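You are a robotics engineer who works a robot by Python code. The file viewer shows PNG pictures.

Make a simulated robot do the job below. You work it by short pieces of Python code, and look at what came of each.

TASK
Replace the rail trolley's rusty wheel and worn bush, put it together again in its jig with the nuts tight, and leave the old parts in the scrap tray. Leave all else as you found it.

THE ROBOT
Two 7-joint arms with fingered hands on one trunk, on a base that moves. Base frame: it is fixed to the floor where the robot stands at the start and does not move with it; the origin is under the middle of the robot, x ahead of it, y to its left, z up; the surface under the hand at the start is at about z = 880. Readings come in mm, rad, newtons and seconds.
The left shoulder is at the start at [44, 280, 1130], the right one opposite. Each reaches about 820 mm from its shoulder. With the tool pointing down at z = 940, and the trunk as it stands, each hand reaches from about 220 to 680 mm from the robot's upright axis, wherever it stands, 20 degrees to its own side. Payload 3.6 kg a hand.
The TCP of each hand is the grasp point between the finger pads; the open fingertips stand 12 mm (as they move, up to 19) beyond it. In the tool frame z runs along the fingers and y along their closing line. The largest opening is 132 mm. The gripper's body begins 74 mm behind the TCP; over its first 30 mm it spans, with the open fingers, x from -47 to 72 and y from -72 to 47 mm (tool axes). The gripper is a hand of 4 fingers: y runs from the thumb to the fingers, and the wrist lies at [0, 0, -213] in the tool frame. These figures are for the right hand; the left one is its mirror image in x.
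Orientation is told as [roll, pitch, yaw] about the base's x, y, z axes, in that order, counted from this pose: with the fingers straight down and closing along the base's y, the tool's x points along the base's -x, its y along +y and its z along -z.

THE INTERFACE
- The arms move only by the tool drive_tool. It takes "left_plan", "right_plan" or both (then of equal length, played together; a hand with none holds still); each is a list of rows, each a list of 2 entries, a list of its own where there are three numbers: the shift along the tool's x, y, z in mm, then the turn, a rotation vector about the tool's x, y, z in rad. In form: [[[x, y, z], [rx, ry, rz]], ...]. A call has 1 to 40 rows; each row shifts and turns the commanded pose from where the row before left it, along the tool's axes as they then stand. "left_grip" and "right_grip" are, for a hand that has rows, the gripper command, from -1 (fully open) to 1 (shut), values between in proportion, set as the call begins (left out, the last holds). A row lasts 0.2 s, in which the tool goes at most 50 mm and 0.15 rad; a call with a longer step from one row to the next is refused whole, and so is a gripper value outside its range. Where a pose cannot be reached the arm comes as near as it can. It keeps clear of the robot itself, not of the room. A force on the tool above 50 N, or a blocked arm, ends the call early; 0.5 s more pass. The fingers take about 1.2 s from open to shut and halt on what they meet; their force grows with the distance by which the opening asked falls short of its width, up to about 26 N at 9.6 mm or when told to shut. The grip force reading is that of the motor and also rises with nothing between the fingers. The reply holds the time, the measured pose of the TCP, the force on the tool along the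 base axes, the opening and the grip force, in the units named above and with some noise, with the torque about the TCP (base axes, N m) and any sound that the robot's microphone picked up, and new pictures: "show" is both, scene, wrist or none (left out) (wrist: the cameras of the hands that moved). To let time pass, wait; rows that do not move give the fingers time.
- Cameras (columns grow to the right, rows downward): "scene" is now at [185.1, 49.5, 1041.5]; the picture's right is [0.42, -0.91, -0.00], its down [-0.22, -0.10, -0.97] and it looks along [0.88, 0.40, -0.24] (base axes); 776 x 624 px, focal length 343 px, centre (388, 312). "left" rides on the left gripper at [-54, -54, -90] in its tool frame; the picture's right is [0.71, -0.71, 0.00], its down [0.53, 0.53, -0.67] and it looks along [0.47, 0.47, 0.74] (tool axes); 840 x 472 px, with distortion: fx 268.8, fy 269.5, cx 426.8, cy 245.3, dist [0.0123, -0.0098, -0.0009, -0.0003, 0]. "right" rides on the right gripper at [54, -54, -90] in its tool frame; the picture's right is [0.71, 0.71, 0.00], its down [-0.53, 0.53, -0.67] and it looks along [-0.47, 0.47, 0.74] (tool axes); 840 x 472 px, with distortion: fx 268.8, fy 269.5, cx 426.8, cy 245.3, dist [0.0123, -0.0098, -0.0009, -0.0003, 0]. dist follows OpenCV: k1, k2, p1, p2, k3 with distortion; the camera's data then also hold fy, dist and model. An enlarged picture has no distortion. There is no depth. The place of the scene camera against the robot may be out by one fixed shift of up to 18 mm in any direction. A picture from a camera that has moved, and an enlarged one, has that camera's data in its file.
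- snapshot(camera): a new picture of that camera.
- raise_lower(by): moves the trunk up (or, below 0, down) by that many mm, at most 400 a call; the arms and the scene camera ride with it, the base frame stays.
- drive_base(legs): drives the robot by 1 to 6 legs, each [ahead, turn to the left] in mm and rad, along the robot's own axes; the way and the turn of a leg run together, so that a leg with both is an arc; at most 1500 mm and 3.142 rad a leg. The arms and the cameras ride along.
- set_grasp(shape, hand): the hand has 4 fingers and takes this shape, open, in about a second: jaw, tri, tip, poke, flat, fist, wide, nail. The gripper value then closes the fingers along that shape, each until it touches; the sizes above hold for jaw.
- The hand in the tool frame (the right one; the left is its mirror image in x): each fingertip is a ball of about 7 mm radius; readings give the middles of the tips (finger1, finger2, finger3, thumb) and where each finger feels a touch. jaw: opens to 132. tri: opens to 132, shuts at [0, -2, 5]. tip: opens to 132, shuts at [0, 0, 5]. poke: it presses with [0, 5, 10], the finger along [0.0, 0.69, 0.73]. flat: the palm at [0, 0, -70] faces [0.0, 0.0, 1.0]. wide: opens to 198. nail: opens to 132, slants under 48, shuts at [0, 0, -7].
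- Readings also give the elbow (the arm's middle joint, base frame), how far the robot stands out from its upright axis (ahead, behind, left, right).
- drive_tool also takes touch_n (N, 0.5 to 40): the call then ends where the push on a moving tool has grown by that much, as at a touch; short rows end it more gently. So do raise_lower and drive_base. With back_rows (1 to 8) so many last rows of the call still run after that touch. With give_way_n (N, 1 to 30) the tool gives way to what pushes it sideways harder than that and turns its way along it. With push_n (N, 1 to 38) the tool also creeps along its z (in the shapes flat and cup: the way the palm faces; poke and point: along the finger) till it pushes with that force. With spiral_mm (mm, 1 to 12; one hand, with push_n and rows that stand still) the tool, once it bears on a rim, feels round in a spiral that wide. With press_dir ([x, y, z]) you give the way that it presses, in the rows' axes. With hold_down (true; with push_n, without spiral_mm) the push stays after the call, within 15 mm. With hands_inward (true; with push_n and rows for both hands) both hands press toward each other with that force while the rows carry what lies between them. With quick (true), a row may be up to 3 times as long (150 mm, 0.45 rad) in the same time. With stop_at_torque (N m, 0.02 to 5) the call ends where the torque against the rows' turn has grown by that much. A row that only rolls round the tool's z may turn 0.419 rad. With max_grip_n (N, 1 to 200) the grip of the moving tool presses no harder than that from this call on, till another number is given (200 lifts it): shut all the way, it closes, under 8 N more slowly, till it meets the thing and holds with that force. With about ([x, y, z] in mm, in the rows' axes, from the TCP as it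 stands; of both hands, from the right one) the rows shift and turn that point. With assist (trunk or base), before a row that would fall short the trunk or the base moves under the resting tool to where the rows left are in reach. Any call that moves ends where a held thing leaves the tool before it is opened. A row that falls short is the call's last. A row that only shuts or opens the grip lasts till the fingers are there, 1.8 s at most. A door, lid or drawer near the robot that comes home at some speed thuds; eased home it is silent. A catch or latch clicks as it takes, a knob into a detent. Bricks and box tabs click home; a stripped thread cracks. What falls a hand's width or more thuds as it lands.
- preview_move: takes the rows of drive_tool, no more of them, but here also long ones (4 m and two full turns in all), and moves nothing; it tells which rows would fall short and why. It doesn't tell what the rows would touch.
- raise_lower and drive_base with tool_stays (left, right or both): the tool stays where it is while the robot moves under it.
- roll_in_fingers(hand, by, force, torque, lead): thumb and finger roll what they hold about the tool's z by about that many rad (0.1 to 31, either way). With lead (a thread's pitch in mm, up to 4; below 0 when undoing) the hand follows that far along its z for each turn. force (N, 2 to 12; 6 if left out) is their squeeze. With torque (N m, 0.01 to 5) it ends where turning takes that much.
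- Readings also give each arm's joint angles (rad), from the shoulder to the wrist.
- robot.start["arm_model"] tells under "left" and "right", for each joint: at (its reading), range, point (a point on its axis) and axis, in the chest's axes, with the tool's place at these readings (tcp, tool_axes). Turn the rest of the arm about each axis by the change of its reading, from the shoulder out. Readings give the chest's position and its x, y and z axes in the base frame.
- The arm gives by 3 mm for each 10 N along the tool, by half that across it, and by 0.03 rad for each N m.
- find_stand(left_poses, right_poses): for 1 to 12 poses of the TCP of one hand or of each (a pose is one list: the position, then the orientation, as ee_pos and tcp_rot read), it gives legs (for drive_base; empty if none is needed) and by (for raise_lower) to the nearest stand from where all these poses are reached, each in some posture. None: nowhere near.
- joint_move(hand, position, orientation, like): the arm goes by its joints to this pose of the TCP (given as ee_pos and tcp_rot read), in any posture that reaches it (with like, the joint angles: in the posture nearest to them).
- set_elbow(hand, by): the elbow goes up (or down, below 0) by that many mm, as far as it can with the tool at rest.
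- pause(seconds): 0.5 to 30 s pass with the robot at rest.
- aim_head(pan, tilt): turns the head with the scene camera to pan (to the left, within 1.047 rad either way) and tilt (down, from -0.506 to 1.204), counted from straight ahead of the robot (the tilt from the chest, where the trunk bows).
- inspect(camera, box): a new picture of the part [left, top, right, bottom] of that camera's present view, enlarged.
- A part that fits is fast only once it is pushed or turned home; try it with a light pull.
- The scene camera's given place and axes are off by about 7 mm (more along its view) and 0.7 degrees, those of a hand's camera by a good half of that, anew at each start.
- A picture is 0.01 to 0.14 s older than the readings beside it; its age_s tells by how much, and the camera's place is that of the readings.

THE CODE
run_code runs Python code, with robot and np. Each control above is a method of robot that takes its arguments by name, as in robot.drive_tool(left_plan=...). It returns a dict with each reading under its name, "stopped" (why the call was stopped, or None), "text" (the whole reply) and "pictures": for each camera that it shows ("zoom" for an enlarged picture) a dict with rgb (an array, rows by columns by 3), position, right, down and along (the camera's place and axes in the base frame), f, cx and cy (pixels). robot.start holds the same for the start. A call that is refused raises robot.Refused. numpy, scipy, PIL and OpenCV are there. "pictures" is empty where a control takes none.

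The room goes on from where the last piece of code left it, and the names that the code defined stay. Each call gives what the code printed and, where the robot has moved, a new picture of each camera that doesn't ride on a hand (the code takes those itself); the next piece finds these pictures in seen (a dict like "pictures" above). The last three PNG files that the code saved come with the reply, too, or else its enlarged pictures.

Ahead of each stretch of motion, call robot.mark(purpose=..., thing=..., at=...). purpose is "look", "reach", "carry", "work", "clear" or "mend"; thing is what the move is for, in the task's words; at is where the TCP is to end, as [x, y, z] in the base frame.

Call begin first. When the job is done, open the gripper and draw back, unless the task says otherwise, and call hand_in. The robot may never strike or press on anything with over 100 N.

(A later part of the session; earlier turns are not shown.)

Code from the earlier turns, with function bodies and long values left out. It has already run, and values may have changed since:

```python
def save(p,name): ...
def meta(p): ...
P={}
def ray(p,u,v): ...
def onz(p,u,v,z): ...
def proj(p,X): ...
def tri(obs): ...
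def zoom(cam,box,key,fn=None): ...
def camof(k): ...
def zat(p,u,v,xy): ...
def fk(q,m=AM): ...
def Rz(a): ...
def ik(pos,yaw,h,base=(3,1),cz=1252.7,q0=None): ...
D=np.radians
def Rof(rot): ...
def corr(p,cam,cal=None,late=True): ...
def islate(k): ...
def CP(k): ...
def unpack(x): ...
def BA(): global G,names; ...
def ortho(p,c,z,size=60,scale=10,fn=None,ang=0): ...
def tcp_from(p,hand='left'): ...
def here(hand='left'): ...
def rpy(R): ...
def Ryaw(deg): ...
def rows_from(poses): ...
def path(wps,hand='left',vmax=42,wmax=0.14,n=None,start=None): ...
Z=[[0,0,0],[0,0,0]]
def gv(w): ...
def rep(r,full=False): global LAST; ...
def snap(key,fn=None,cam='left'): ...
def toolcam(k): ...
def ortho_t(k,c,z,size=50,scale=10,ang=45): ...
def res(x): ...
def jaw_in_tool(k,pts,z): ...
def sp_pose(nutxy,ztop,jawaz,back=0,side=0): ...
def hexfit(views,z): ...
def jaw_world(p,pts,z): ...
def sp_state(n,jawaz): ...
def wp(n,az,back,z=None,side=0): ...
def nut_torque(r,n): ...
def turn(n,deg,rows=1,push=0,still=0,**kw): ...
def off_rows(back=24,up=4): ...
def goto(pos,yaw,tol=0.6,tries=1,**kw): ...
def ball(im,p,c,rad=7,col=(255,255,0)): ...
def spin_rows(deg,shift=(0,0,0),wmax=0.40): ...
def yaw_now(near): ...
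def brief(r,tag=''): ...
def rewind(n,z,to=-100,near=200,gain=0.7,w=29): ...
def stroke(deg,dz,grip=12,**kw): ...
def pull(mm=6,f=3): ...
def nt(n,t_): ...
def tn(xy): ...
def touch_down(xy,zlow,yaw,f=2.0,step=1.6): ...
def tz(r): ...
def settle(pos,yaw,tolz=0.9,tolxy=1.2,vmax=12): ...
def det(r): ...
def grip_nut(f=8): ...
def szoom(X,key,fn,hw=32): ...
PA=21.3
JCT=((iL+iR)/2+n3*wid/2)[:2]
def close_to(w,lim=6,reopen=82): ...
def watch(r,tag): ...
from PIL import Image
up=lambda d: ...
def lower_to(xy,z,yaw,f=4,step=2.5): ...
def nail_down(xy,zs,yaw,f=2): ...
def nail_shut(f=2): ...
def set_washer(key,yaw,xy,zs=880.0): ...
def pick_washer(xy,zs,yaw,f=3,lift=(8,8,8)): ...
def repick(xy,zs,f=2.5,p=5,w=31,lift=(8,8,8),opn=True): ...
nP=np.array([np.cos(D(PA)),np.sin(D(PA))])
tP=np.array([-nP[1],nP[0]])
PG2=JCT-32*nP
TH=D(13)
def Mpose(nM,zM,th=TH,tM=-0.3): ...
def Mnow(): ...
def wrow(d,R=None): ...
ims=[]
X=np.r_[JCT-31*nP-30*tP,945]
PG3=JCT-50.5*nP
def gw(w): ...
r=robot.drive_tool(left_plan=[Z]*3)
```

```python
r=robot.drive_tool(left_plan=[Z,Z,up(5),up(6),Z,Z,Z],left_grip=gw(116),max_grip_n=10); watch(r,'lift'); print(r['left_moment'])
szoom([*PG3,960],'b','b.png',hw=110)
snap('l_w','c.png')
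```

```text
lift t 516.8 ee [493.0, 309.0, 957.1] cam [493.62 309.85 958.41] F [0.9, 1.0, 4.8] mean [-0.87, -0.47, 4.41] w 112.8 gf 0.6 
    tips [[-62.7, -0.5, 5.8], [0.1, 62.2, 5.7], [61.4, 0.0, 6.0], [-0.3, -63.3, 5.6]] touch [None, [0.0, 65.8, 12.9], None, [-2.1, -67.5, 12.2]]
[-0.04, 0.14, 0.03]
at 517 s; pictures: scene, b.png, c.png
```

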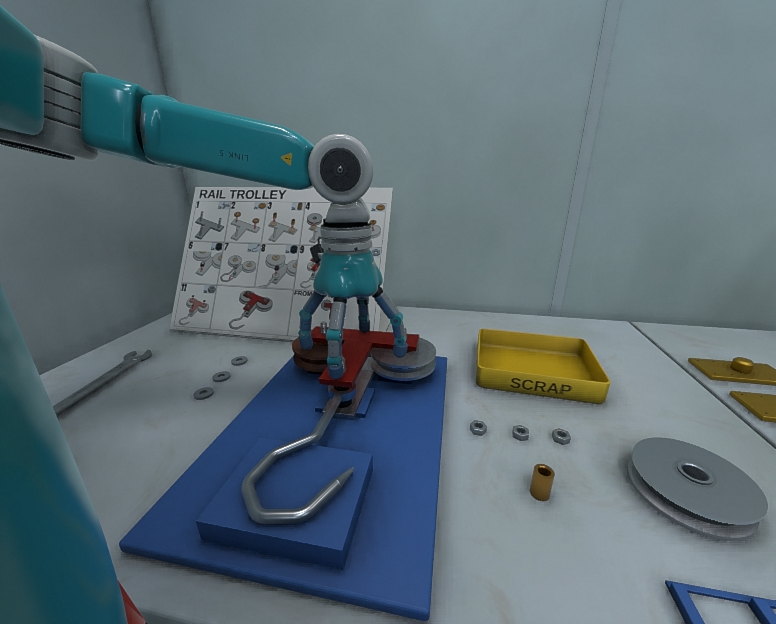

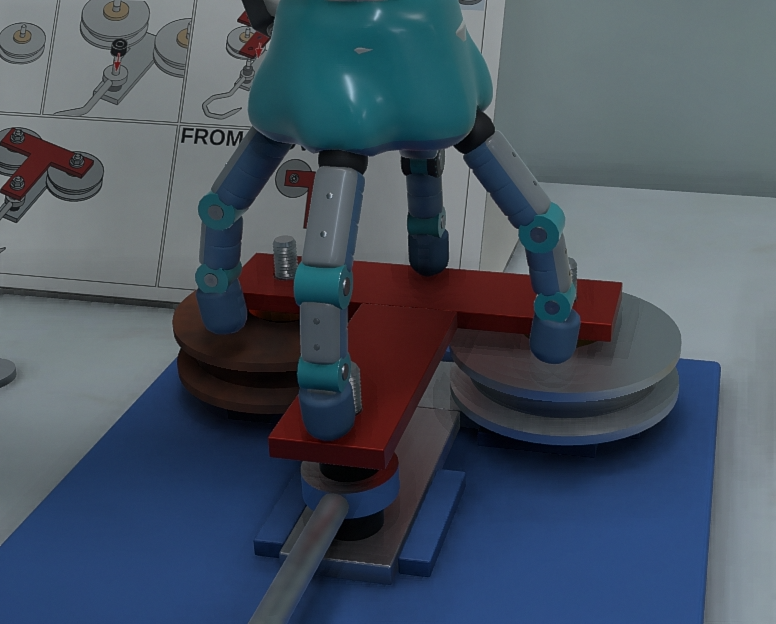

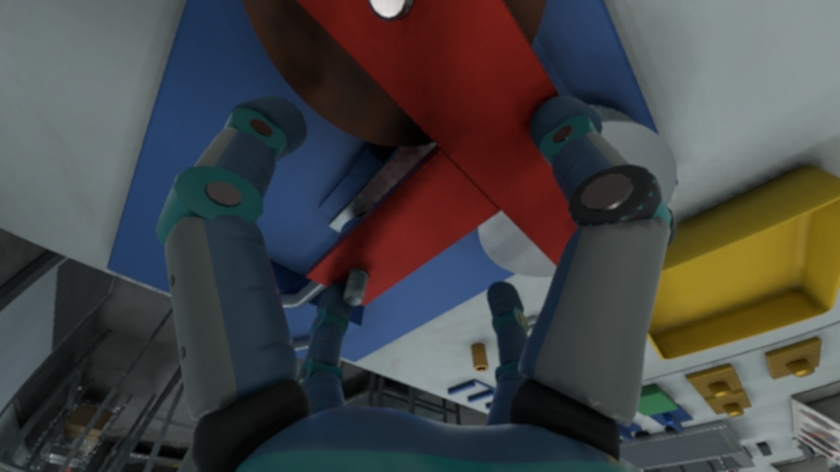

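```python
for k in range(12):
    r=robot.drive_tool(left_plan=[Z])
    print(r['time_s'],r['left_force'],r.get('left_mean force'),r['left_moment'],r['left_grip_width'],r['left_finger_force'],r['left_fingertips'][1],r['left_fingertips'][3],r.get('left_touch'))
print([k for k in r.keys()])
print({k:(v if k not in('pictures','arm_model','text') else '...') for k,v in robot.start.items()})
```

```text
517.2 [0.1, -0.7, 4.1] [0.41, 0.48, 4.53] [-0.02, 0.13, 0.02] 114.6 0.8 [0.1, 62.2, 5.5] [0.3, -63.8, 5.6] [None, [-0.2, 65.9, 12.1], None, [-1.4, -68.0, 11.3]]
517.5 [0.4, -0.4, 5.0] [0.8, 0.6, 5.02] [-0.04, 0.12, 0.01] 115.1 0.4 [0.3, 62.6, 5.4] [0.3, -63.8, 5.6] [None, [-0.2, 66.8, 12.2], None, [-1.4, -69.3, 10.6]]
517.8 [0.8, 0.1, 4.5] [0.54, 0.05, 4.72] [-0.03, 0.12, 0.01] 115.1 0.4 [0.3, 62.6, 5.4] [0.3, -63.8, 5.6] [None, [-0.1, 66.1, 12.5], None, [-2.7, -69.0, 10.7]]
518.1 [0.5, 0.4, 4.6] [0.37, 0.27, 4.6] [-0.04, 0.13, -0.01] 115.1 1.1 [0.3, 62.6, 5.4] [0.3, -63.8, 5.6] [None, [0.0, 66.2, 11.8], None, [-1.8, -68.7, 10.6]]
518.4 [0.3, -0.1, 4.5] [0.34, 0.72, 4.26] [-0.04, 0.14, 0.02] 115.1 0.3 [0.3, 62.6, 5.4] [0.3, -63.8, 5.6] [None, [-0.3, 66.4, 12.4], None, [-2.3, -69.5, 11.2]]
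518.7 [-0.5, 0.7, 4.6] [0.04, 0.22, 3.85] [-0.07, 0.12, 0.01] 115.1 0.4 [0.3, 62.6, 5.4] [0.3, -63.8, 5.6] [None, [0.0, 66.1, 11.8], None, [-1.6, -68.8, 10.8]]
519.0 [0.4, 0.0, 4.5] [0.31, 0.74, 4.79] [-0.06, 0.11, 0.01] 115.1 0.2 [0.3, 62.6, 5.4] [0.3, -63.8, 5.6] [None, [-0.3, 65.8, 11.5], None, [-2.1, -68.7, 10.7]]
519.3 [0.0, -0.2, 4.6] [0.45, -0.26, 4.27] [-0.04, 0.12, 0.02] 115.1 0.7 [0.3, 62.6, 5.4] [0.3, -63.8, 5.6] [None, [-0.1, 66.2, 12.3], None, [-1.8, -68.5, 11.0]]
519.6 [0.7, 0.3, 3.7] [1.03, -0.12, 4.07] [-0.03, 0.11, -0.02] 115.1 1.0 [0.3, 62.6, 5.4] [0.3, -63.8, 5.6] [None, [0.0, 65.6, 11.9], None, [-2.4, -68.8, 10.7]]
519.9 [-0.1, 0.2, 5.6] [0.28, 0.19, 4.4] [-0.02, 0.11, 0.0] 115.1 0.2 [0.3, 62.6, 5.4] [0.3, -63.8, 5.6] [None, [0.5, 66.1, 11.9], None, [-1.8, -69.1, 11.3]]
520.2 [1.1, 0.8, 4.9] [0.02, 0.05, 4.34] [-0.04, 0.15, 0.03] 115.1 0.7 [0.3, 62.6, 5.4] [0.3, -63.8, 5.6] [None, [0.3, 66.5, 11.7], None, [-2.3, -69.1, 11.5]]
520.5 [0.5, 0.8, 4.4] [0.44, -0.1, 4.62] [-0.04, 0.12, 0.02] 115.1 0.6 [0.3, 62.6, 5.4] [0.3, -63.8, 5.6] [None, [0.5, 66.2, 12.0], None, [-2.2, -69.1, 10.8]]
['stopped', 'text', 'time_s', 'left_ee_pos', 'left_tcp_rot', 'left_force', 'left_mean force', 'left_moment', 'left_grip_width', 'left_finger_force', 'left_shape', 'left_fingertips', 'left_touch', 'left_joint angles', 'left_elbow', 'right_ee_pos', 'right_tcp_rot', 'right_force', 'right_mean force', 'right_moment', 'right_grip_width', 'right_finger_force', 'right_shape', 'right_fingertips', 'right_joint angles', 'right_elbow', "left joints allow a turn about the tool's z of", 'trunk travel left (down, up)', 'robot x, y, heading', 'stands out', 'chest position', 'chest axes', 'head pan, tilt', 'stops so far', 'pictures']
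{'stopped': None, 'text': '...', 'time_s': 0.0, 'left_ee_pos': [295.6, 383.8, 1111.1], 'left_tcp_rot': [0.0, 0.001, -0.001], 'left_force': [-0.3, -0.7, -0.4], 'left_moment': [0.04, -0.02, 0.01], 'left_grip_width': 131.8, 'left_finger_force': 0.1, 'left_shape': 'jaw', 'left_fingertips': [[-73.3, 0.6, 5.5], [-1.0, 72.9, 5.5], [73.0, -0.2, 4.5], [0.0, -73.1, 4.4]], 'left_joint angles': [0.897, 1.625, -0.161, 2.164, -1.051, 2.011, -0.614], 'left_elbow': [125.5, 577.5, 1190.0], 'right_ee_pos': [416.7, 41.5, 1146.1], 'right_tcp_rot': [0.001, 0.002, 0.0], 'right_force': [0.8, 0.3, 0.0], 'right_moment': [-0.01, 0.0, 0.01], 'right_grip_width': 131.7, 'right_finger_force': 0.0, 'right_shape': 'jaw', 'right_fingertips': [[71.6, -0.2, 5.2], [-0.2, 72.3, 5.2], [-72.1, -0.5, 4.2], [0.0, -73.3, 5.0]], 'right_joint angles': [1.89, 0.258, -0.871, 1.18, 1.677, -2.011, -0.18], 'right_elbow': [342.3, -207.0, 1234.6], 'trunk travel left (down, up)': [-400.0, 276.0], 'robot x, y, heading': [3.1, 0.9, -0.002], 'stands out': [497.0, 250.0, 643.0, 348.0], 'chest position': [8.7, -0.5, 1123.4], 'chest axes': [[0.9992, 0.0, -0.0388], [0.0, 1.0, -0.0001], [0.0388, 0.0001, 0.9992]], 'head pan, tilt': [0.429, 0.241], 'pictures': '...', 'arm_model': '...'}
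at 521 s; pictures: scene
```

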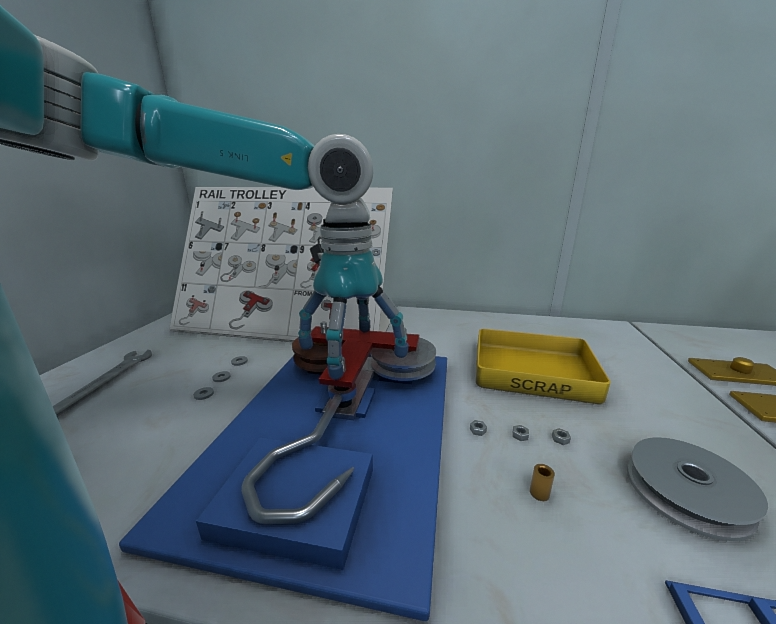

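```python
robot.mark(purpose='mend',thing='top plate',at=[*PG3,945])
PG3=JCT-52*nP
r=robot.drive_tool(left_plan=[up(2),Z,Z,Z],left_grip=gw(156),max_grip_n=20); watch(r,'open')
r=robot.drive_tool(left_plan=path([([*PG3,945.0],PA+90)],vmax=6)+[Z],touch_n=4); watch(r,'down')
robot.mark(purpose='work',thing='top plate',at=[*PG3,955])
r=robot.drive_tool(left_plan=[Z]*2,left_grip=gw(112),max_grip_n=10); watch(r,'shut')
for k in range(5):
    r=robot.drive_tool(left_plan=[Z]*2); watch(r,'wait'); print('    M',r['left_moment'])
szoom([*PG3,960],'b','b.png',hw=110)
```

```text
open t 521.7 ee [492.6, 309.6, 956.5] cam [493.28 308.89 956.18] F [0.5, -0.2, 0.1] mean [-0.19, -0.14, 0.05] w 155.2 gf 0.1 
    tips [[-84.1, -0.5, -1.6], [-1.0, 83.9, -2.5], [84.8, 0.2, -2.3], [-0.2, -85.2, -2.6]] touch None
down t 522.8 ee [492.2, 307.1, 946.8] cam [492.84 306.93 945.9 ] F [0.9, 0.3, 0.5] mean None w 156.3 gf 0.1 
    tips [[-84.1, -0.5, -1.6], [-0.3, 84.7, -2.4], [84.8, 0.2, -2.3], [-0.2, -85.2, -2.6]] touch None
shut t 524.1 ee [493.7, 308.5, 947.4] cam [492.84 307.79 946.38] F [0.8, 0.0, 1.2] mean [0.56, 0.24, 0.47] w 126.3 gf 7.1 
    tips [[-61.4, -0.3, 5.9], [-0.4, 76.0, 3.0], [60.7, -0.2, 6.7], [-0.3, -74.3, 4.2]] touch [None, [-0.3, 69.7, 0.2], None, [-0.4, -72.7, 1.3]]
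wait t 525.0 ee [493.9, 309.5, 947.0] cam [494.76 308.99 945.87] F [2.6, 1.3, 2.3] mean [2.67, 1.5, 0.61] w 99.4 gf 2.0 
    tips [[-44.6, 0.3, 6.3], [0.4, 73.0, 3.4], [45.7, 0.0, 5.8], [-0.9, -71.0, 3.1]] touch [None, [-0.3, 72.2, 1.6], None, [-0.2, -70.5, -0.2]]
    M [0.04, -0.12, 0.02]
wait t 526.4 ee [494.0, 308.5, 946.3] cam [494.83 309.16 946.01] F [3.8, 2.2, 0.2] mean [3.69, 1.48, 0.15] w 101.5 gf 0.3 
    tips [[-47.9, -0.5, 6.3], [-0.5, 73.8, 2.0], [49.0, 0.2, 4.7], [-0.5, -70.5, 3.0]] touch [None, [-0.3, 73.5, 0.9], None, [0.6, -68.5, 0.8]]
    M [0.01, -0.02, -0.03]
wait t 527.0 ee [493.9, 308.5, 946.3] cam [494.76 309.06 945.9 ] F [3.9, 1.2, 0.4] mean [3.49, 1.58, -0.02] w 101.5 gf 0.8 
    tips [[-47.9, -0.5, 6.3], [-0.5, 73.8, 2.0], [49.0, 0.2, 4.7], [-0.5, -70.5, 3.0]] touch [None, [0.3, 73.5, 1.6], None, [0.0, -68.8, -0.4]]
    M [0.0, 0.0, -0.06]
wait t 527.4 ee [493.9, 308.5, 946.3] cam [494.76 309.06 945.9 ] F [4.0, 1.7, 0.4] mean [3.55, 1.52, 0.1] w 101.5 gf 0.2 
    tips [[-47.9, -0.5, 6.3], [-0.5, 73.8, 2.0], [49.0, 0.2, 4.7], [-0.5, -70.5, 3.0]] touch [None, [0.4, 73.5, 0.3], None, [-0.3, -69.3, 0.1]]
    M [0.03, -0.06, -0.09]
wait t 527.9 ee [493.9, 308.5, 946.3] cam [494.76 309.06 945.9 ] F [3.8, 1.7, -0.3] mean [4.03, 1.46, -0.04] w 101.5 gf 0.3 
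    tips [[-47.9, -0.5, 6.3], [-0.5, 73.8, 2.0], [49.0, 0.2, 4.7], [-0.5, -70.5, 3.0]] touch [None, [0.4, 73.7, 0.8], None, [0.3, -68.8, 0.3]]
    M [0.0, -0.01, -0.03]
at 528 s; pictures: scene, b.png
```

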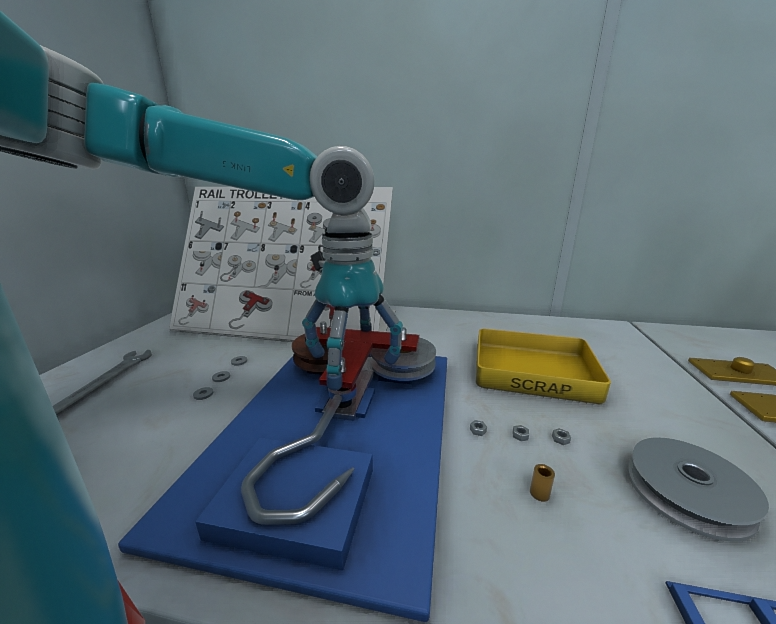

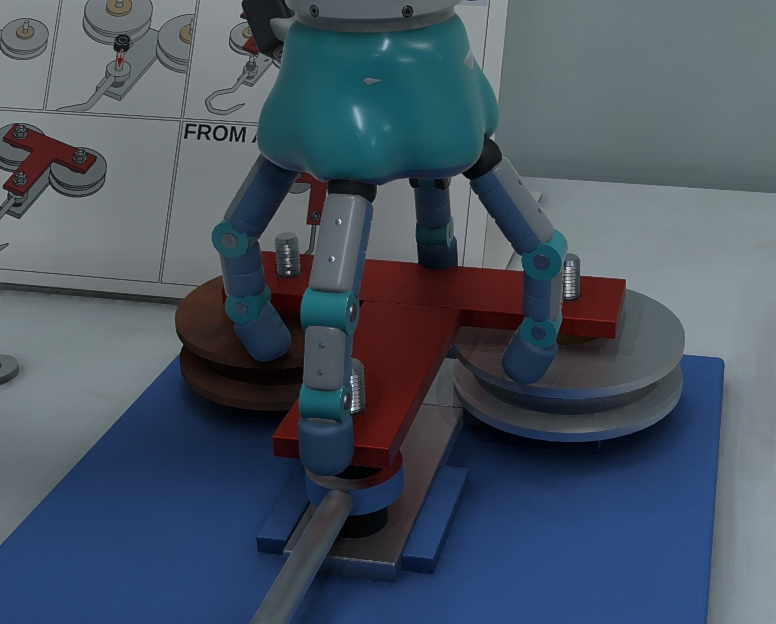

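```python
r=robot.drive_tool(left_plan=[up(5),up(5)]); watch(r,'lift'); print('    M',r['left_moment'])
szoom([*PG3,960],'a','a.png',hw=110)
r=robot.drive_tool(left_plan=[Z]*2); watch(r,'wait'); print('    M',r['left_moment'])
szoom([*PG3,960],'b','b.png',hw=110)
```

```text
lift t 528.8 ee [492.1, 307.9, 957.2] cam [491.81 306.59 956.88] F [-0.4, -0.1, 2.3] mean None w 105.0 gf 0.2 
    tips [[-55.9, 0.3, 5.6], [0.8, 65.5, 4.6], [56.7, -0.6, 5.8], [-0.1, -59.4, 4.9]] touch [None, [-2.2, 69.2, 11.1], None, [-1.4, -60.6, 12.9]]
    M [-0.04, 0.06, 0.02]
wait t 529.4 ee [491.5, 308.4, 957.7] cam [492.53 307.99 957.19] F [-0.3, 0.4, 3.5] mean [0.01, 0.37, 2.46] w 109.9 gf 0.1 
    tips [[-62.1, 0.0, 5.6], [0.2, 63.8, 5.2], [60.6, 0.2, 6.4], [0.1, -62.1, 5.2]] touch None
    M [-0.03, 0.06, 0.03]
at 529 s; pictures: scene, a.png, b.png
```

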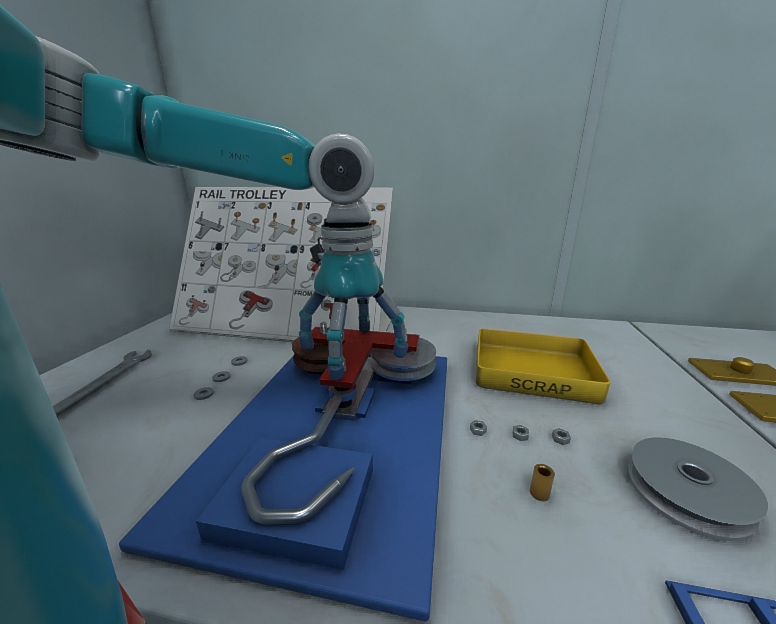

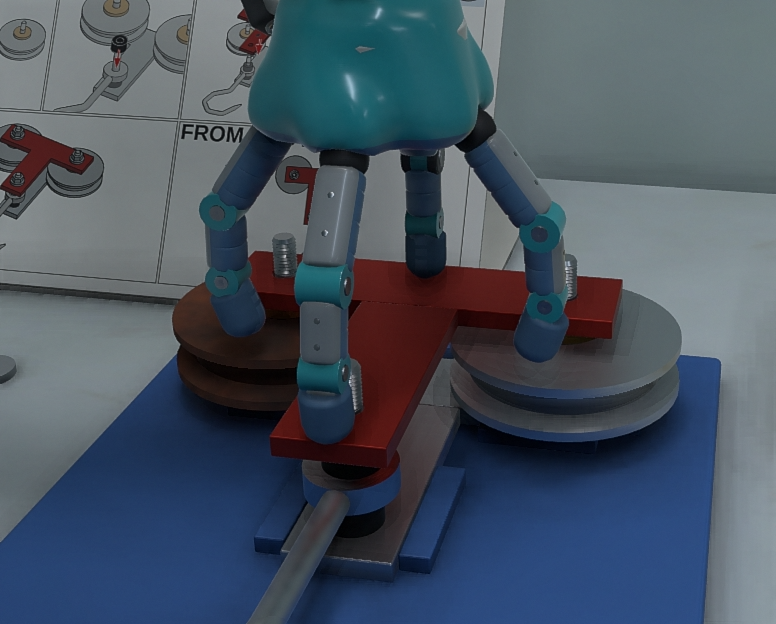

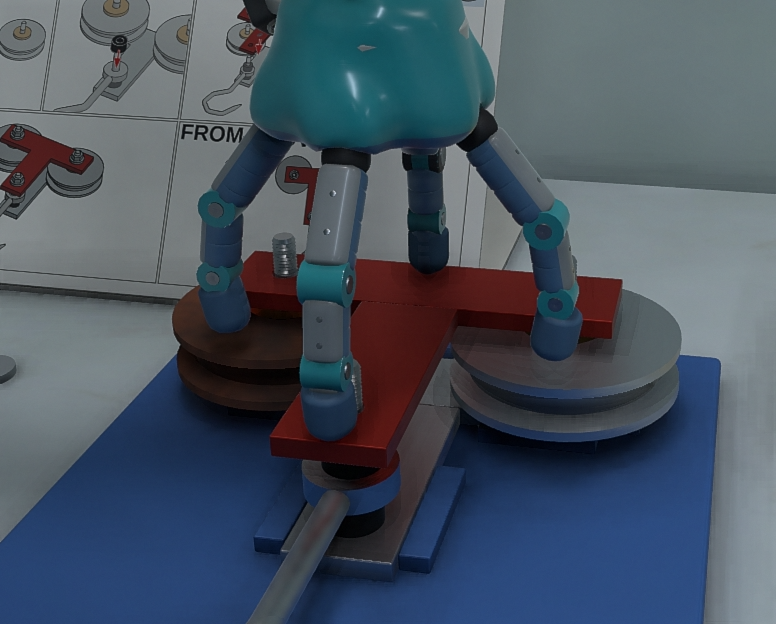

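```python
TH=D(15)
robot.mark(purpose='mend',thing='top plate',at=Mpose(-31,938,TH).tolist())
r=robot.drive_tool(left_plan=path([([*PG3,975],PA+90),([*(JCT-45*nP),992],PA+60),([*(JCT-33*nP),992],PA)],vmax=20),left_grip=gw(132),max_grip_n=20); watch(r,'up')
r=robot.set_grasp(shape='nail',hand='left')
r=robot.drive_tool(left_plan=path([(Mpose(-32,965,TH),PA,0,TH)],vmax=8,wmax=0.05)+[Z],left_grip=gv(46),max_grip_n=20); watch(r,'a'); print(Mnow())
r=robot.drive_tool(left_plan=path([(Mpose(-31,938.0,TH),PA,0,TH)],vmax=5)+[Z],touch_n=4); watch(r,'down'); print(Mnow())
```

```text
up t 532.6 ee [509.5, 312.5, 990.1] cam [507.93 314.74 989.91] F [0.9, 0.4, -0.4] mean None w 132.0 gf 0.1 
    tips [[-72.7, -0.3, 6.2], [0.1, 73.0, 4.8], [72.4, -0.1, 6.1], [0.4, -73.6, 6.0]] touch None
a t 535.8 ee [511.8, 312.8, 959.5] cam [512.62 313.02 960.99] F [0.1, 0.3, -0.3] mean None w 46.1 gf 0.0 
    tips [[-93.3, 0.7, -5.8], [-0.8, 26.4, -7.4], [94.9, -0.5, -8.1], [0.1, -30.4, -4.8]] touch None
(array([-29.6,  -1.9, 967.3]), array([-0.1, 15. , 21.2]))
down t 537.7 ee [510.0, 314.2, 931.3] cam [509.63 312.94 929.95] F [-0.2, 0.2, 0.7] mean None w 47.3 gf 0.1 
    tips [[-93.3, 0.7, -5.8], [0.0, 29.6, -7.1], [95.7, 0.1, -8.7], [-0.2, -29.2, -7.0]] touch None
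(array([-32.4,  -0.9, 936.2]), array([-0.2, 14.9, 21.1]))
at 538 s; pictures: scene
```

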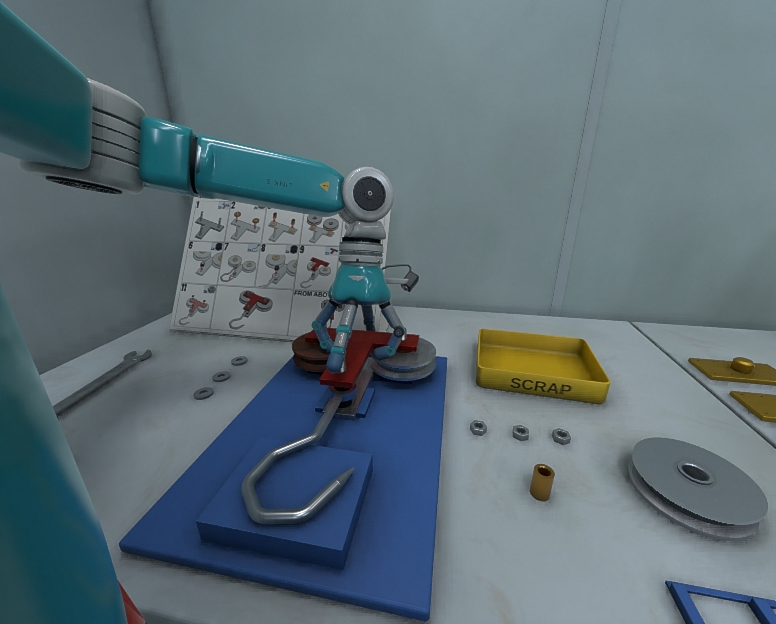

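```python
robot.mark(purpose='work',thing='top plate',at=Mpose(-31,950,TH).tolist())
R=here()[1]
r=robot.drive_tool(left_plan=[wrow(np.r_[1.5*nP+0.5*tP,0.5],R),Z,Z],left_grip=1,max_grip_n=7); watch(r,'shut'); print(Mnow(),r['left_moment'])
ok=0
for k in range(6):
    r=robot.drive_tool(left_plan=[Z]*2); watch(r,'wait'); print(Mnow(),r['left_moment'])
    ok=ok+1 if r['left_finger_force']>5.5 else 0
    if ok>=2: break
szoom([*PG2,950],'a','a.png',hw=80)
```

```text
shut t 539.0 ee [509.1, 315.3, 931.8] cam [510.7  313.48 929.72] F [-2.0, -3.3, 7.9] mean [-0.65, -0.19, 1.91] w 31.2 gf 7.1 
    tips [[-92.1, 0.3, -5.7], [-0.4, 21.3, -7.2], [94.8, 0.0, -7.9], [0.6, -24.5, -6.4]] touch None
(array([-31.8,   0.6, 936.5]), array([ 0. , 15.1, 21.1])) [0.7, -0.14, 0.8]
wait t 540.5 ee [508.3, 315.1, 929.3] cam [510.42 314.8  928.56] F [-2.3, -1.8, 0.0] mean [-1.48, -0.99, 0.07] w 17.4 gf 7.7 
    tips [[-81.2, 0.4, 2.5], [0.2, 13.3, -7.6], [90.0, -0.6, -2.5], [-0.5, -15.8, -6.5]] touch [None, [1.6, 20.5, -13.2], [78.9, -0.8, -11.1], [2.0, -19.4, -13.1]]
(array([-31. ,   0.5, 934.8]), array([ 0.1, 15.3, 21.2])) [0.0, 0.09, 0.03]
wait t 541.2 ee [508.4, 315.1, 929.4] cam [510.44 314.77 928.63] F [-1.9, -1.1, 0.2] mean [-2.21, -1.18, 0.03] w 12.7 gf 7.3 
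    tips [[-81.2, 0.4, 2.5], [-0.4, 10.9, -9.2], [90.0, -0.6, -2.5], [0.5, -13.3, -8.4]] touch [None, [1.5, 20.1, -14.0], [79.1, -0.2, -10.9], [0.9, -19.2, -14.0]]
(array([-31. ,   0.5, 934.9]), array([ 0.1, 15.3, 21.2])) [-0.01, 0.1, 0.03]
at 541 s; pictures: scene, a.png
```

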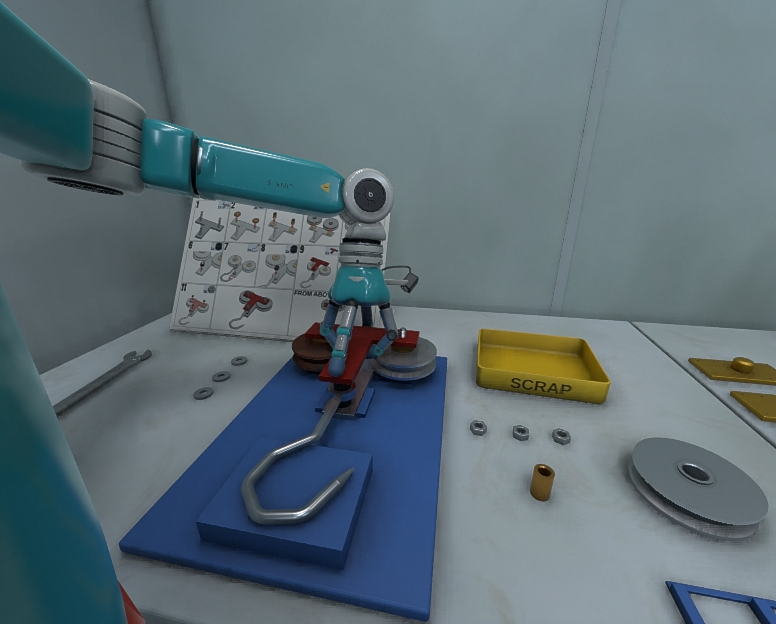

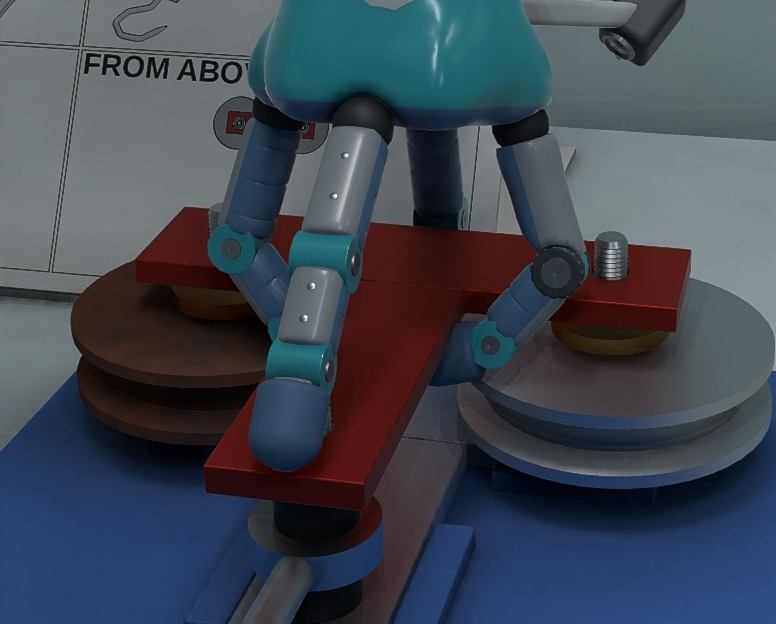

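```python
r=robot.drive_tool(left_plan=[Z]*2); watch(r,'wait'); print(Mnow(),r['left_moment'])
R=here()[1]
r=robot.drive_tool(left_plan=[wrow((0,0,2.5),R)]*3+[Z]*3); watch(r,'lift'); print(Mnow(),r['left_moment'])
szoom([*PG2,950],'s_a','a.png',hw=80)
snap('l_w','b.png')
```

```text
wait t 541.8 ee [508.4, 315.2, 929.4] cam [510.43 314.87 928.63] F [-2.3, -1.4, 0.7] mean [-2.67, -1.04, -0.34] w 12.6 gf 7.1 
    tips [[-81.2, 0.4, 2.5], [-0.4, 10.9, -9.2], [90.0, -0.6, -2.5], [0.5, -13.3, -8.4]] touch [None, [0.6, 19.8, -14.0], [78.8, -0.4, -10.5], [0.8, -21.0, -14.3]]
(array([-30.9,   0.6, 934.9]), array([ 0.1, 15.3, 21.2])) [-0.05, 0.06, 0.05]
lift t 543.5 ee [509.9, 314.8, 936.4] cam [510.39 313.96 936.61] F [-3.1, 0.1, -6.0] mean [-2.63, -0.83, -5.8] w 6.1 gf 7.1 
    tips [[-81.2, 0.4, 2.5], [0.1, 7.4, -8.5], [84.7, 0.2, 0.1], [0.2, -9.0, -7.4]] touch [None, [1.7, 19.9, -14.0], [77.5, 0.2, -3.5], [1.1, -19.8, -13.7]]
(array([-31.3,  -0.2, 942.9]), array([ 0. , 15.2, 21.2])) [0.02, 0.02, -0.02]
at 543 s; pictures: scene, a.png, b.png
```

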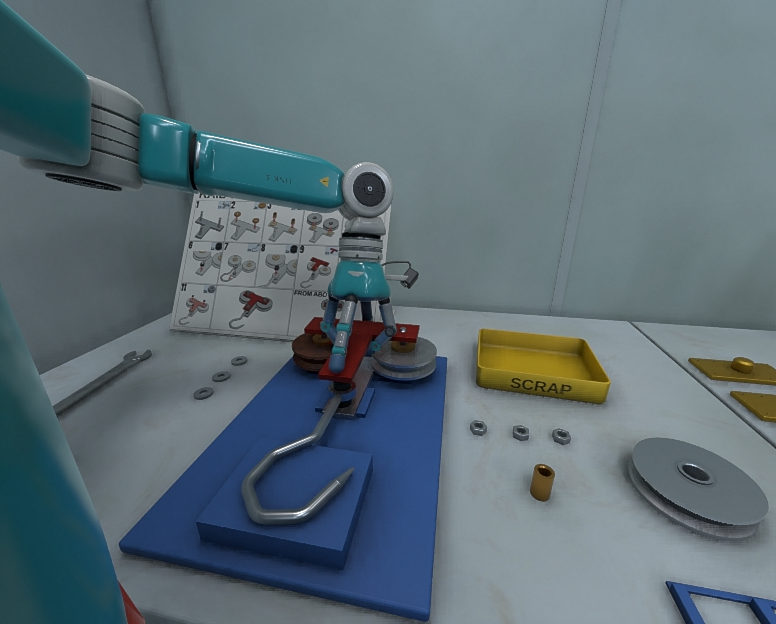

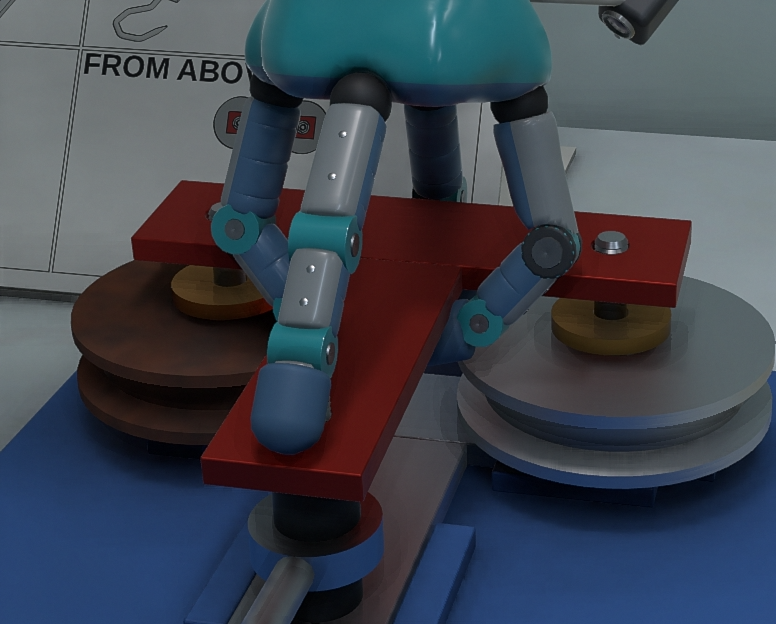

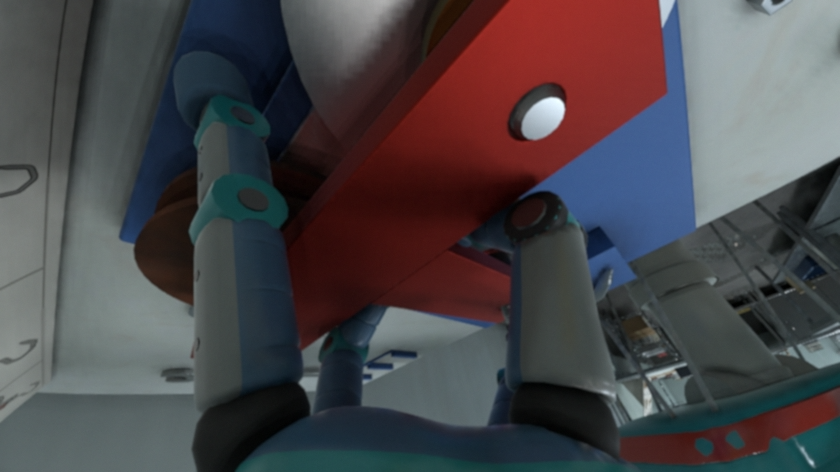

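```python
zoom('scene',[462,315,622,415],'s_t','a.png')
zoom('scene',[462,315,542,400],'s_t1','b.png')
zoom('scene',[542,315,622,410],'s_t2','c.png')
print([ (k,P[k]['rgb'].shape) for k in P if 'tr' in k or 'rack' in k][:20])
print(list(P.keys()))
```

```text
[('s1_tr', (624, 776, 3)), ('r1_tr', (475, 840, 3)), ('s1_rack', (624, 776, 3)), ('r1_tr2', (475, 840, 3)), ('l2_tr', (475, 840, 3)), ('s2_tr', (624, 776, 3))]
['l0', 'r0', 's0', 'lz0', 'rz0', 'rz1', 's1', 'l1', 'r1', 's1_sp', 's1_tr', 'r1_tr', 'l1_sp', 'r1_new', 's1_rack', 's1_jig', 'r1_tr2', 's1_bush', 's1_C', 's1_L', 's1_ring', 's2', 'l2', 'r2', 'l2_tr', 's2_tr', 'l2_sp', 'l3', 's3_sp', 'l3_head', 'l3_ring', 's3_head', 'l4', 'l4_head', 's4_sp', 'l5', 's5_sp', 'l6', 'l6_head', 'l7', 's7_sp', 'l7_head', 'l8', 'l8_z', 's8_z', 'l8_head', 's8_head', 'l9_head', 's9_head', 'l10_head', 's10_head', 'l11_head', 's11_head', 's12_head', 'l12_head', 's13_head', 'l13_head', 'l14_head', 's14_head', 'l15_head', 's15_head', 's16_head', 'l17', 'l18', 'l19', 'l19_z', 's19_z', 'l19_R', 'l19_C', 'l19_new', 'l20_z', 's20_z', 'l21_z', 's21_z', 'l22_z', 's22_z', 'l23_z', 's23_z', 'l24_z', 's24_z', 'l25_z', 's25_z', 'l26_z', 's26_z', 'l27_z', 'l28_z', 's28_z', 'l29_z', 's29_z', 'l30_z', 's30_z', 'l31_z', 's31_z', 'l32_z', 's32_z', 'l33_z', 's33_z', 'l34_z', 'l35_z', 'l36_z', 's36_z', 'l37_z', 's37_z', 'l38_z', 's38_z', 'l39_z', 's39_z', 'l40_z', 'l41_z', 's41_z', 'l42_z', 's42_z', 'l43_z', 's43_z', 'l44_z', 's44_z', 'l45_z', 's45_z', 'l46_z', 's46_z', 'l47_z', 's47_z', 'l48_z', 's48_z', 'l49_z', 's49_z', 'l50_z', 's50_z', 'l51_z', 'l51', 'l52', 'l52_z', 's52_z', 'l53_z', 's53_z', 's54_z', 'l55_z', 'l56_z', 's56_z', 's57_z', 'l58', 'l58_z', 'l59_z', 's59_z', 'l60_z', 's60_z', 'l61_z', 's61_z', 'l62_z', 's62_z', 'l63_z', 's63_z', 'l64_z',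 's64_z', 'l65_z', 's65_z', 's66_z', 's67_z', 'l68_z', 's68_z', 'a', 'b', 'w', 'c', 'wC', 'wR', 'pl', 'ws', 'l_pl', 'l_w', 's_a', 's_t', 's_t1', 's_t2']
at 543 s; pictures: a.png, b.png, c.png
```

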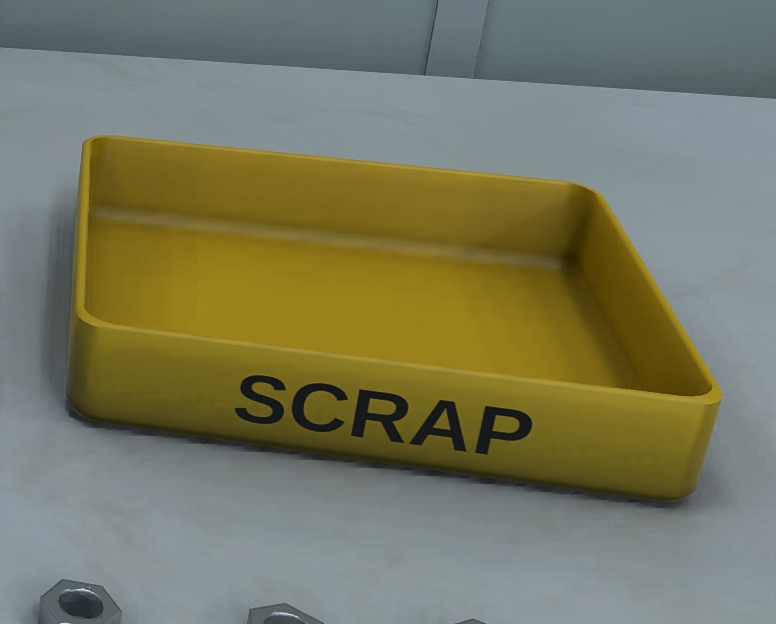

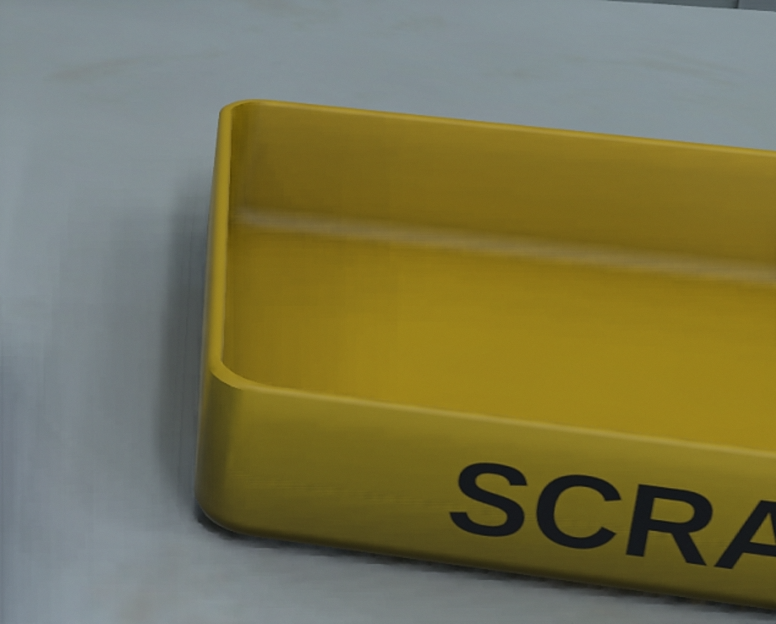

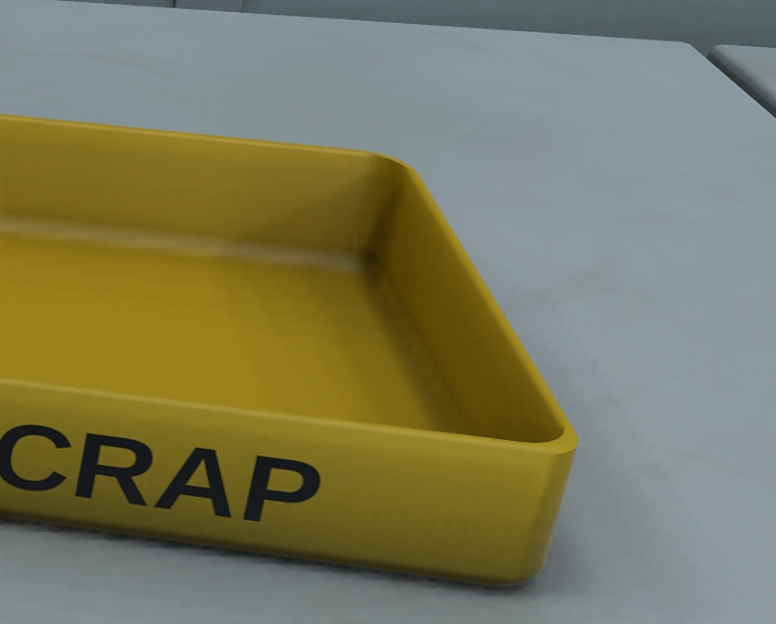

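```python
p=CP('s_t')
def T_(p,uv,z): X=onz(p,uv[0],uv[1],z); return np.round(tn(X[:2]),1)
print('bottom',T_(p,(100,421),880),T_(p,(400,462),880),T_(p,(680,500),880))
for z in (908,910,912,914):
    print(z,'front',T_(p,(110,328),z),T_(p,(690,403),z),'left',T_(p,(81,300),z),T_(p,(87,155),z),'far',T_(p,(115,137),z),T_(p,(565,182),z),'right',T_(p,(603,200),z),T_(p,(712,380),z))
p=corr(robot.snapshot(camera='scene')['pictures']['scene'],'scene')
print('table left',T_(p,(50,365),880),T_(p,(172,316),880),'far',T_(p,(400,306),880),T_(p,(630,321),880),'right',T_(p,(776,428),880),'front',T_(p,(110,600),880),T_(p,(230,622),880))
save(P['l2_tr'],'a.png'); save(P['s1_rack'],'b.png'); save(P['l19_new'],'c.png')
```

```text
bottom [622.1 -74.7] [ 616.6 -158.4] [ 612.  -230.9]
908 front [629.1 -75.3] [ 617.4 -229.4] left [644.5 -67.8] [752.5 -76.2] far [770.8 -87.5] [ 760.3 -240.5] right [ 747.5 -248.8] [ 631.1 -240. ]
910 front [625.6 -74.9] [ 614.1 -227.8] left [640.9 -67.4] [748.1 -75.7] far [766.2 -86.9] [ 755.8 -238.8] right [ 743.1 -247. ] [ 627.6 -238.3]
912 front [622.2 -74.4] [ 610.7 -226.1] left [637.3 -67. ] [743.7 -75.2] far [761.6 -86.4] [ 751.3 -237.1] right [ 738.7 -245.2] [ 624.1 -236.6]
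914 front [618.7 -74. ] [ 607.3 -224.5] left [633.7 -66.6] [739.2 -74.8] far [757.  -85.8] [ 746.8 -235.3] right [ 734.3 -243.4] [ 620.6 -234.8]
table left [559.2 612.7] [779.4 576.7] far [932.5  94. ] [ 932.5 -399.2] right [ 598.6 -420.9] front [295.6 209.8] [299.5 116.2]
at 543 s; pictures: a.png, b.png, c.png
```

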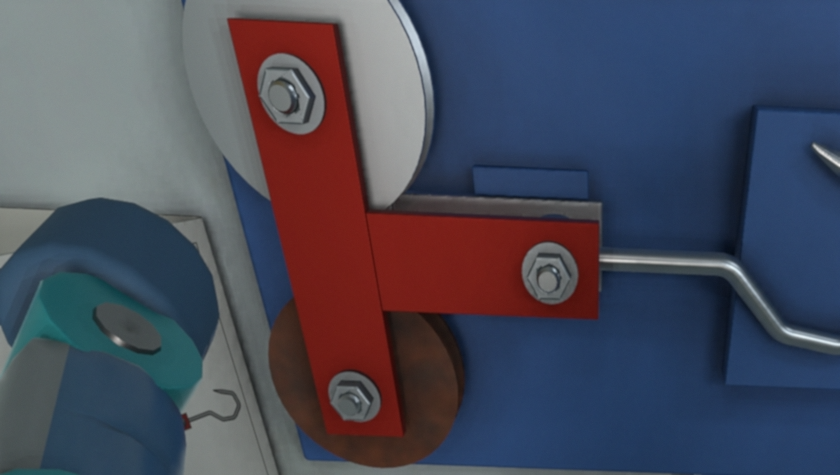

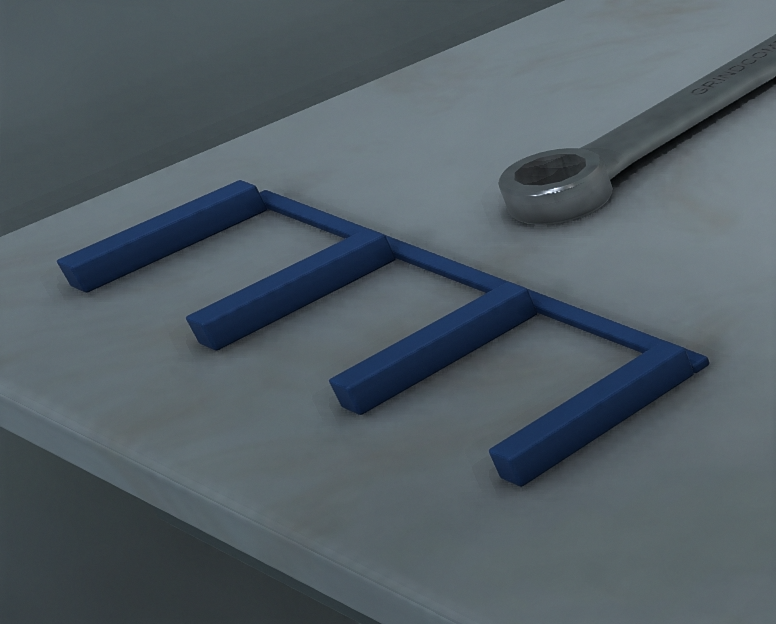

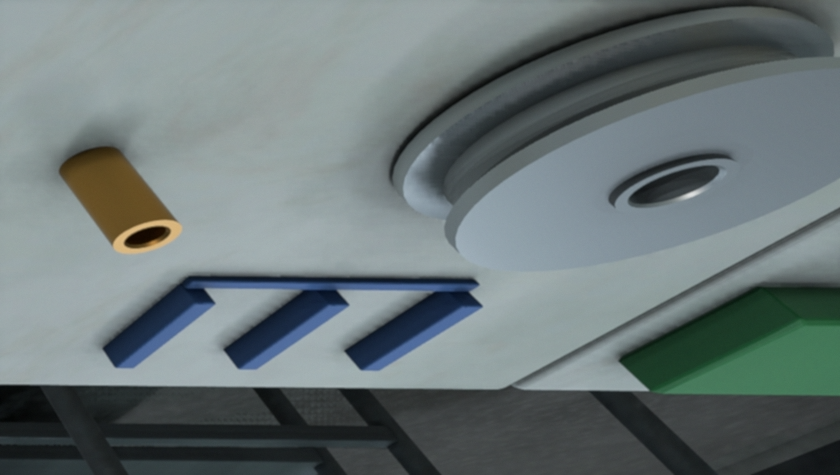

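```python
robot.mark(purpose='work',thing='top plate',at=Mpose(-34,944,D(12)).tolist())
r=robot.drive_tool(left_plan=[Z]*2,left_grip=gv(11),max_grip_n=7); watch(r,'ease'); print(Mnow(),r['left_moment'])
TH=D(12)
r=robot.drive_tool(left_plan=path([(Mpose(-34.5,945,TH,tM=0),PA,0,TH)],n=4)+[Z]*3); watch(r,'shift'); print(Mnow(),r['left_moment'])
szoom([*PG2,950],'s_a','a.png',hw=80)
snap('l_w','b.png')
```

```text
ease t 545.6 ee [508.8, 314.9, 931.1] cam [509.15 314.67 932.2 ] F [0.0, 0.4, -7.1] mean [-0.45, -0.26, -5.62] w 12.2 gf 0.1 
    tips [[-96.2, 0.4, -10.2], [-0.2, 15.3, -6.1], [96.9, 0.0, -10.8], [0.1, -13.2, -5.7]] touch [None, [1.1, 20.1, -11.5], None, [1.0, -20.7, -13.0]]
(array([-32.2,   0.9, 938.5]), array([ 0.1, 15.5, 21.1])) [-0.01, 0.02, 0.01]
shift t 547.5 ee [508.2, 313.4, 943.9] cam [510.37 314.35 942.76] F [1.8, 1.0, -5.9] mean [1.12, 1.21, -6.19] w 11.7 gf 0.1 
    tips [[-96.2, 0.4, -10.2], [0.5, 11.8, -6.5], [93.2, -0.6, -7.1], [-0.7, -11.9, -7.1]] touch [None, [1.0, 20.4, -12.7], None, [0.4, -20.1, -13.5]]
(array([-31.6,   0.2, 949.1]), array([-0.1, 11.9, 21.4])) [-0.04, 0.05, 0.01]
at 548 s; pictures: scene, a.png, b.png
```

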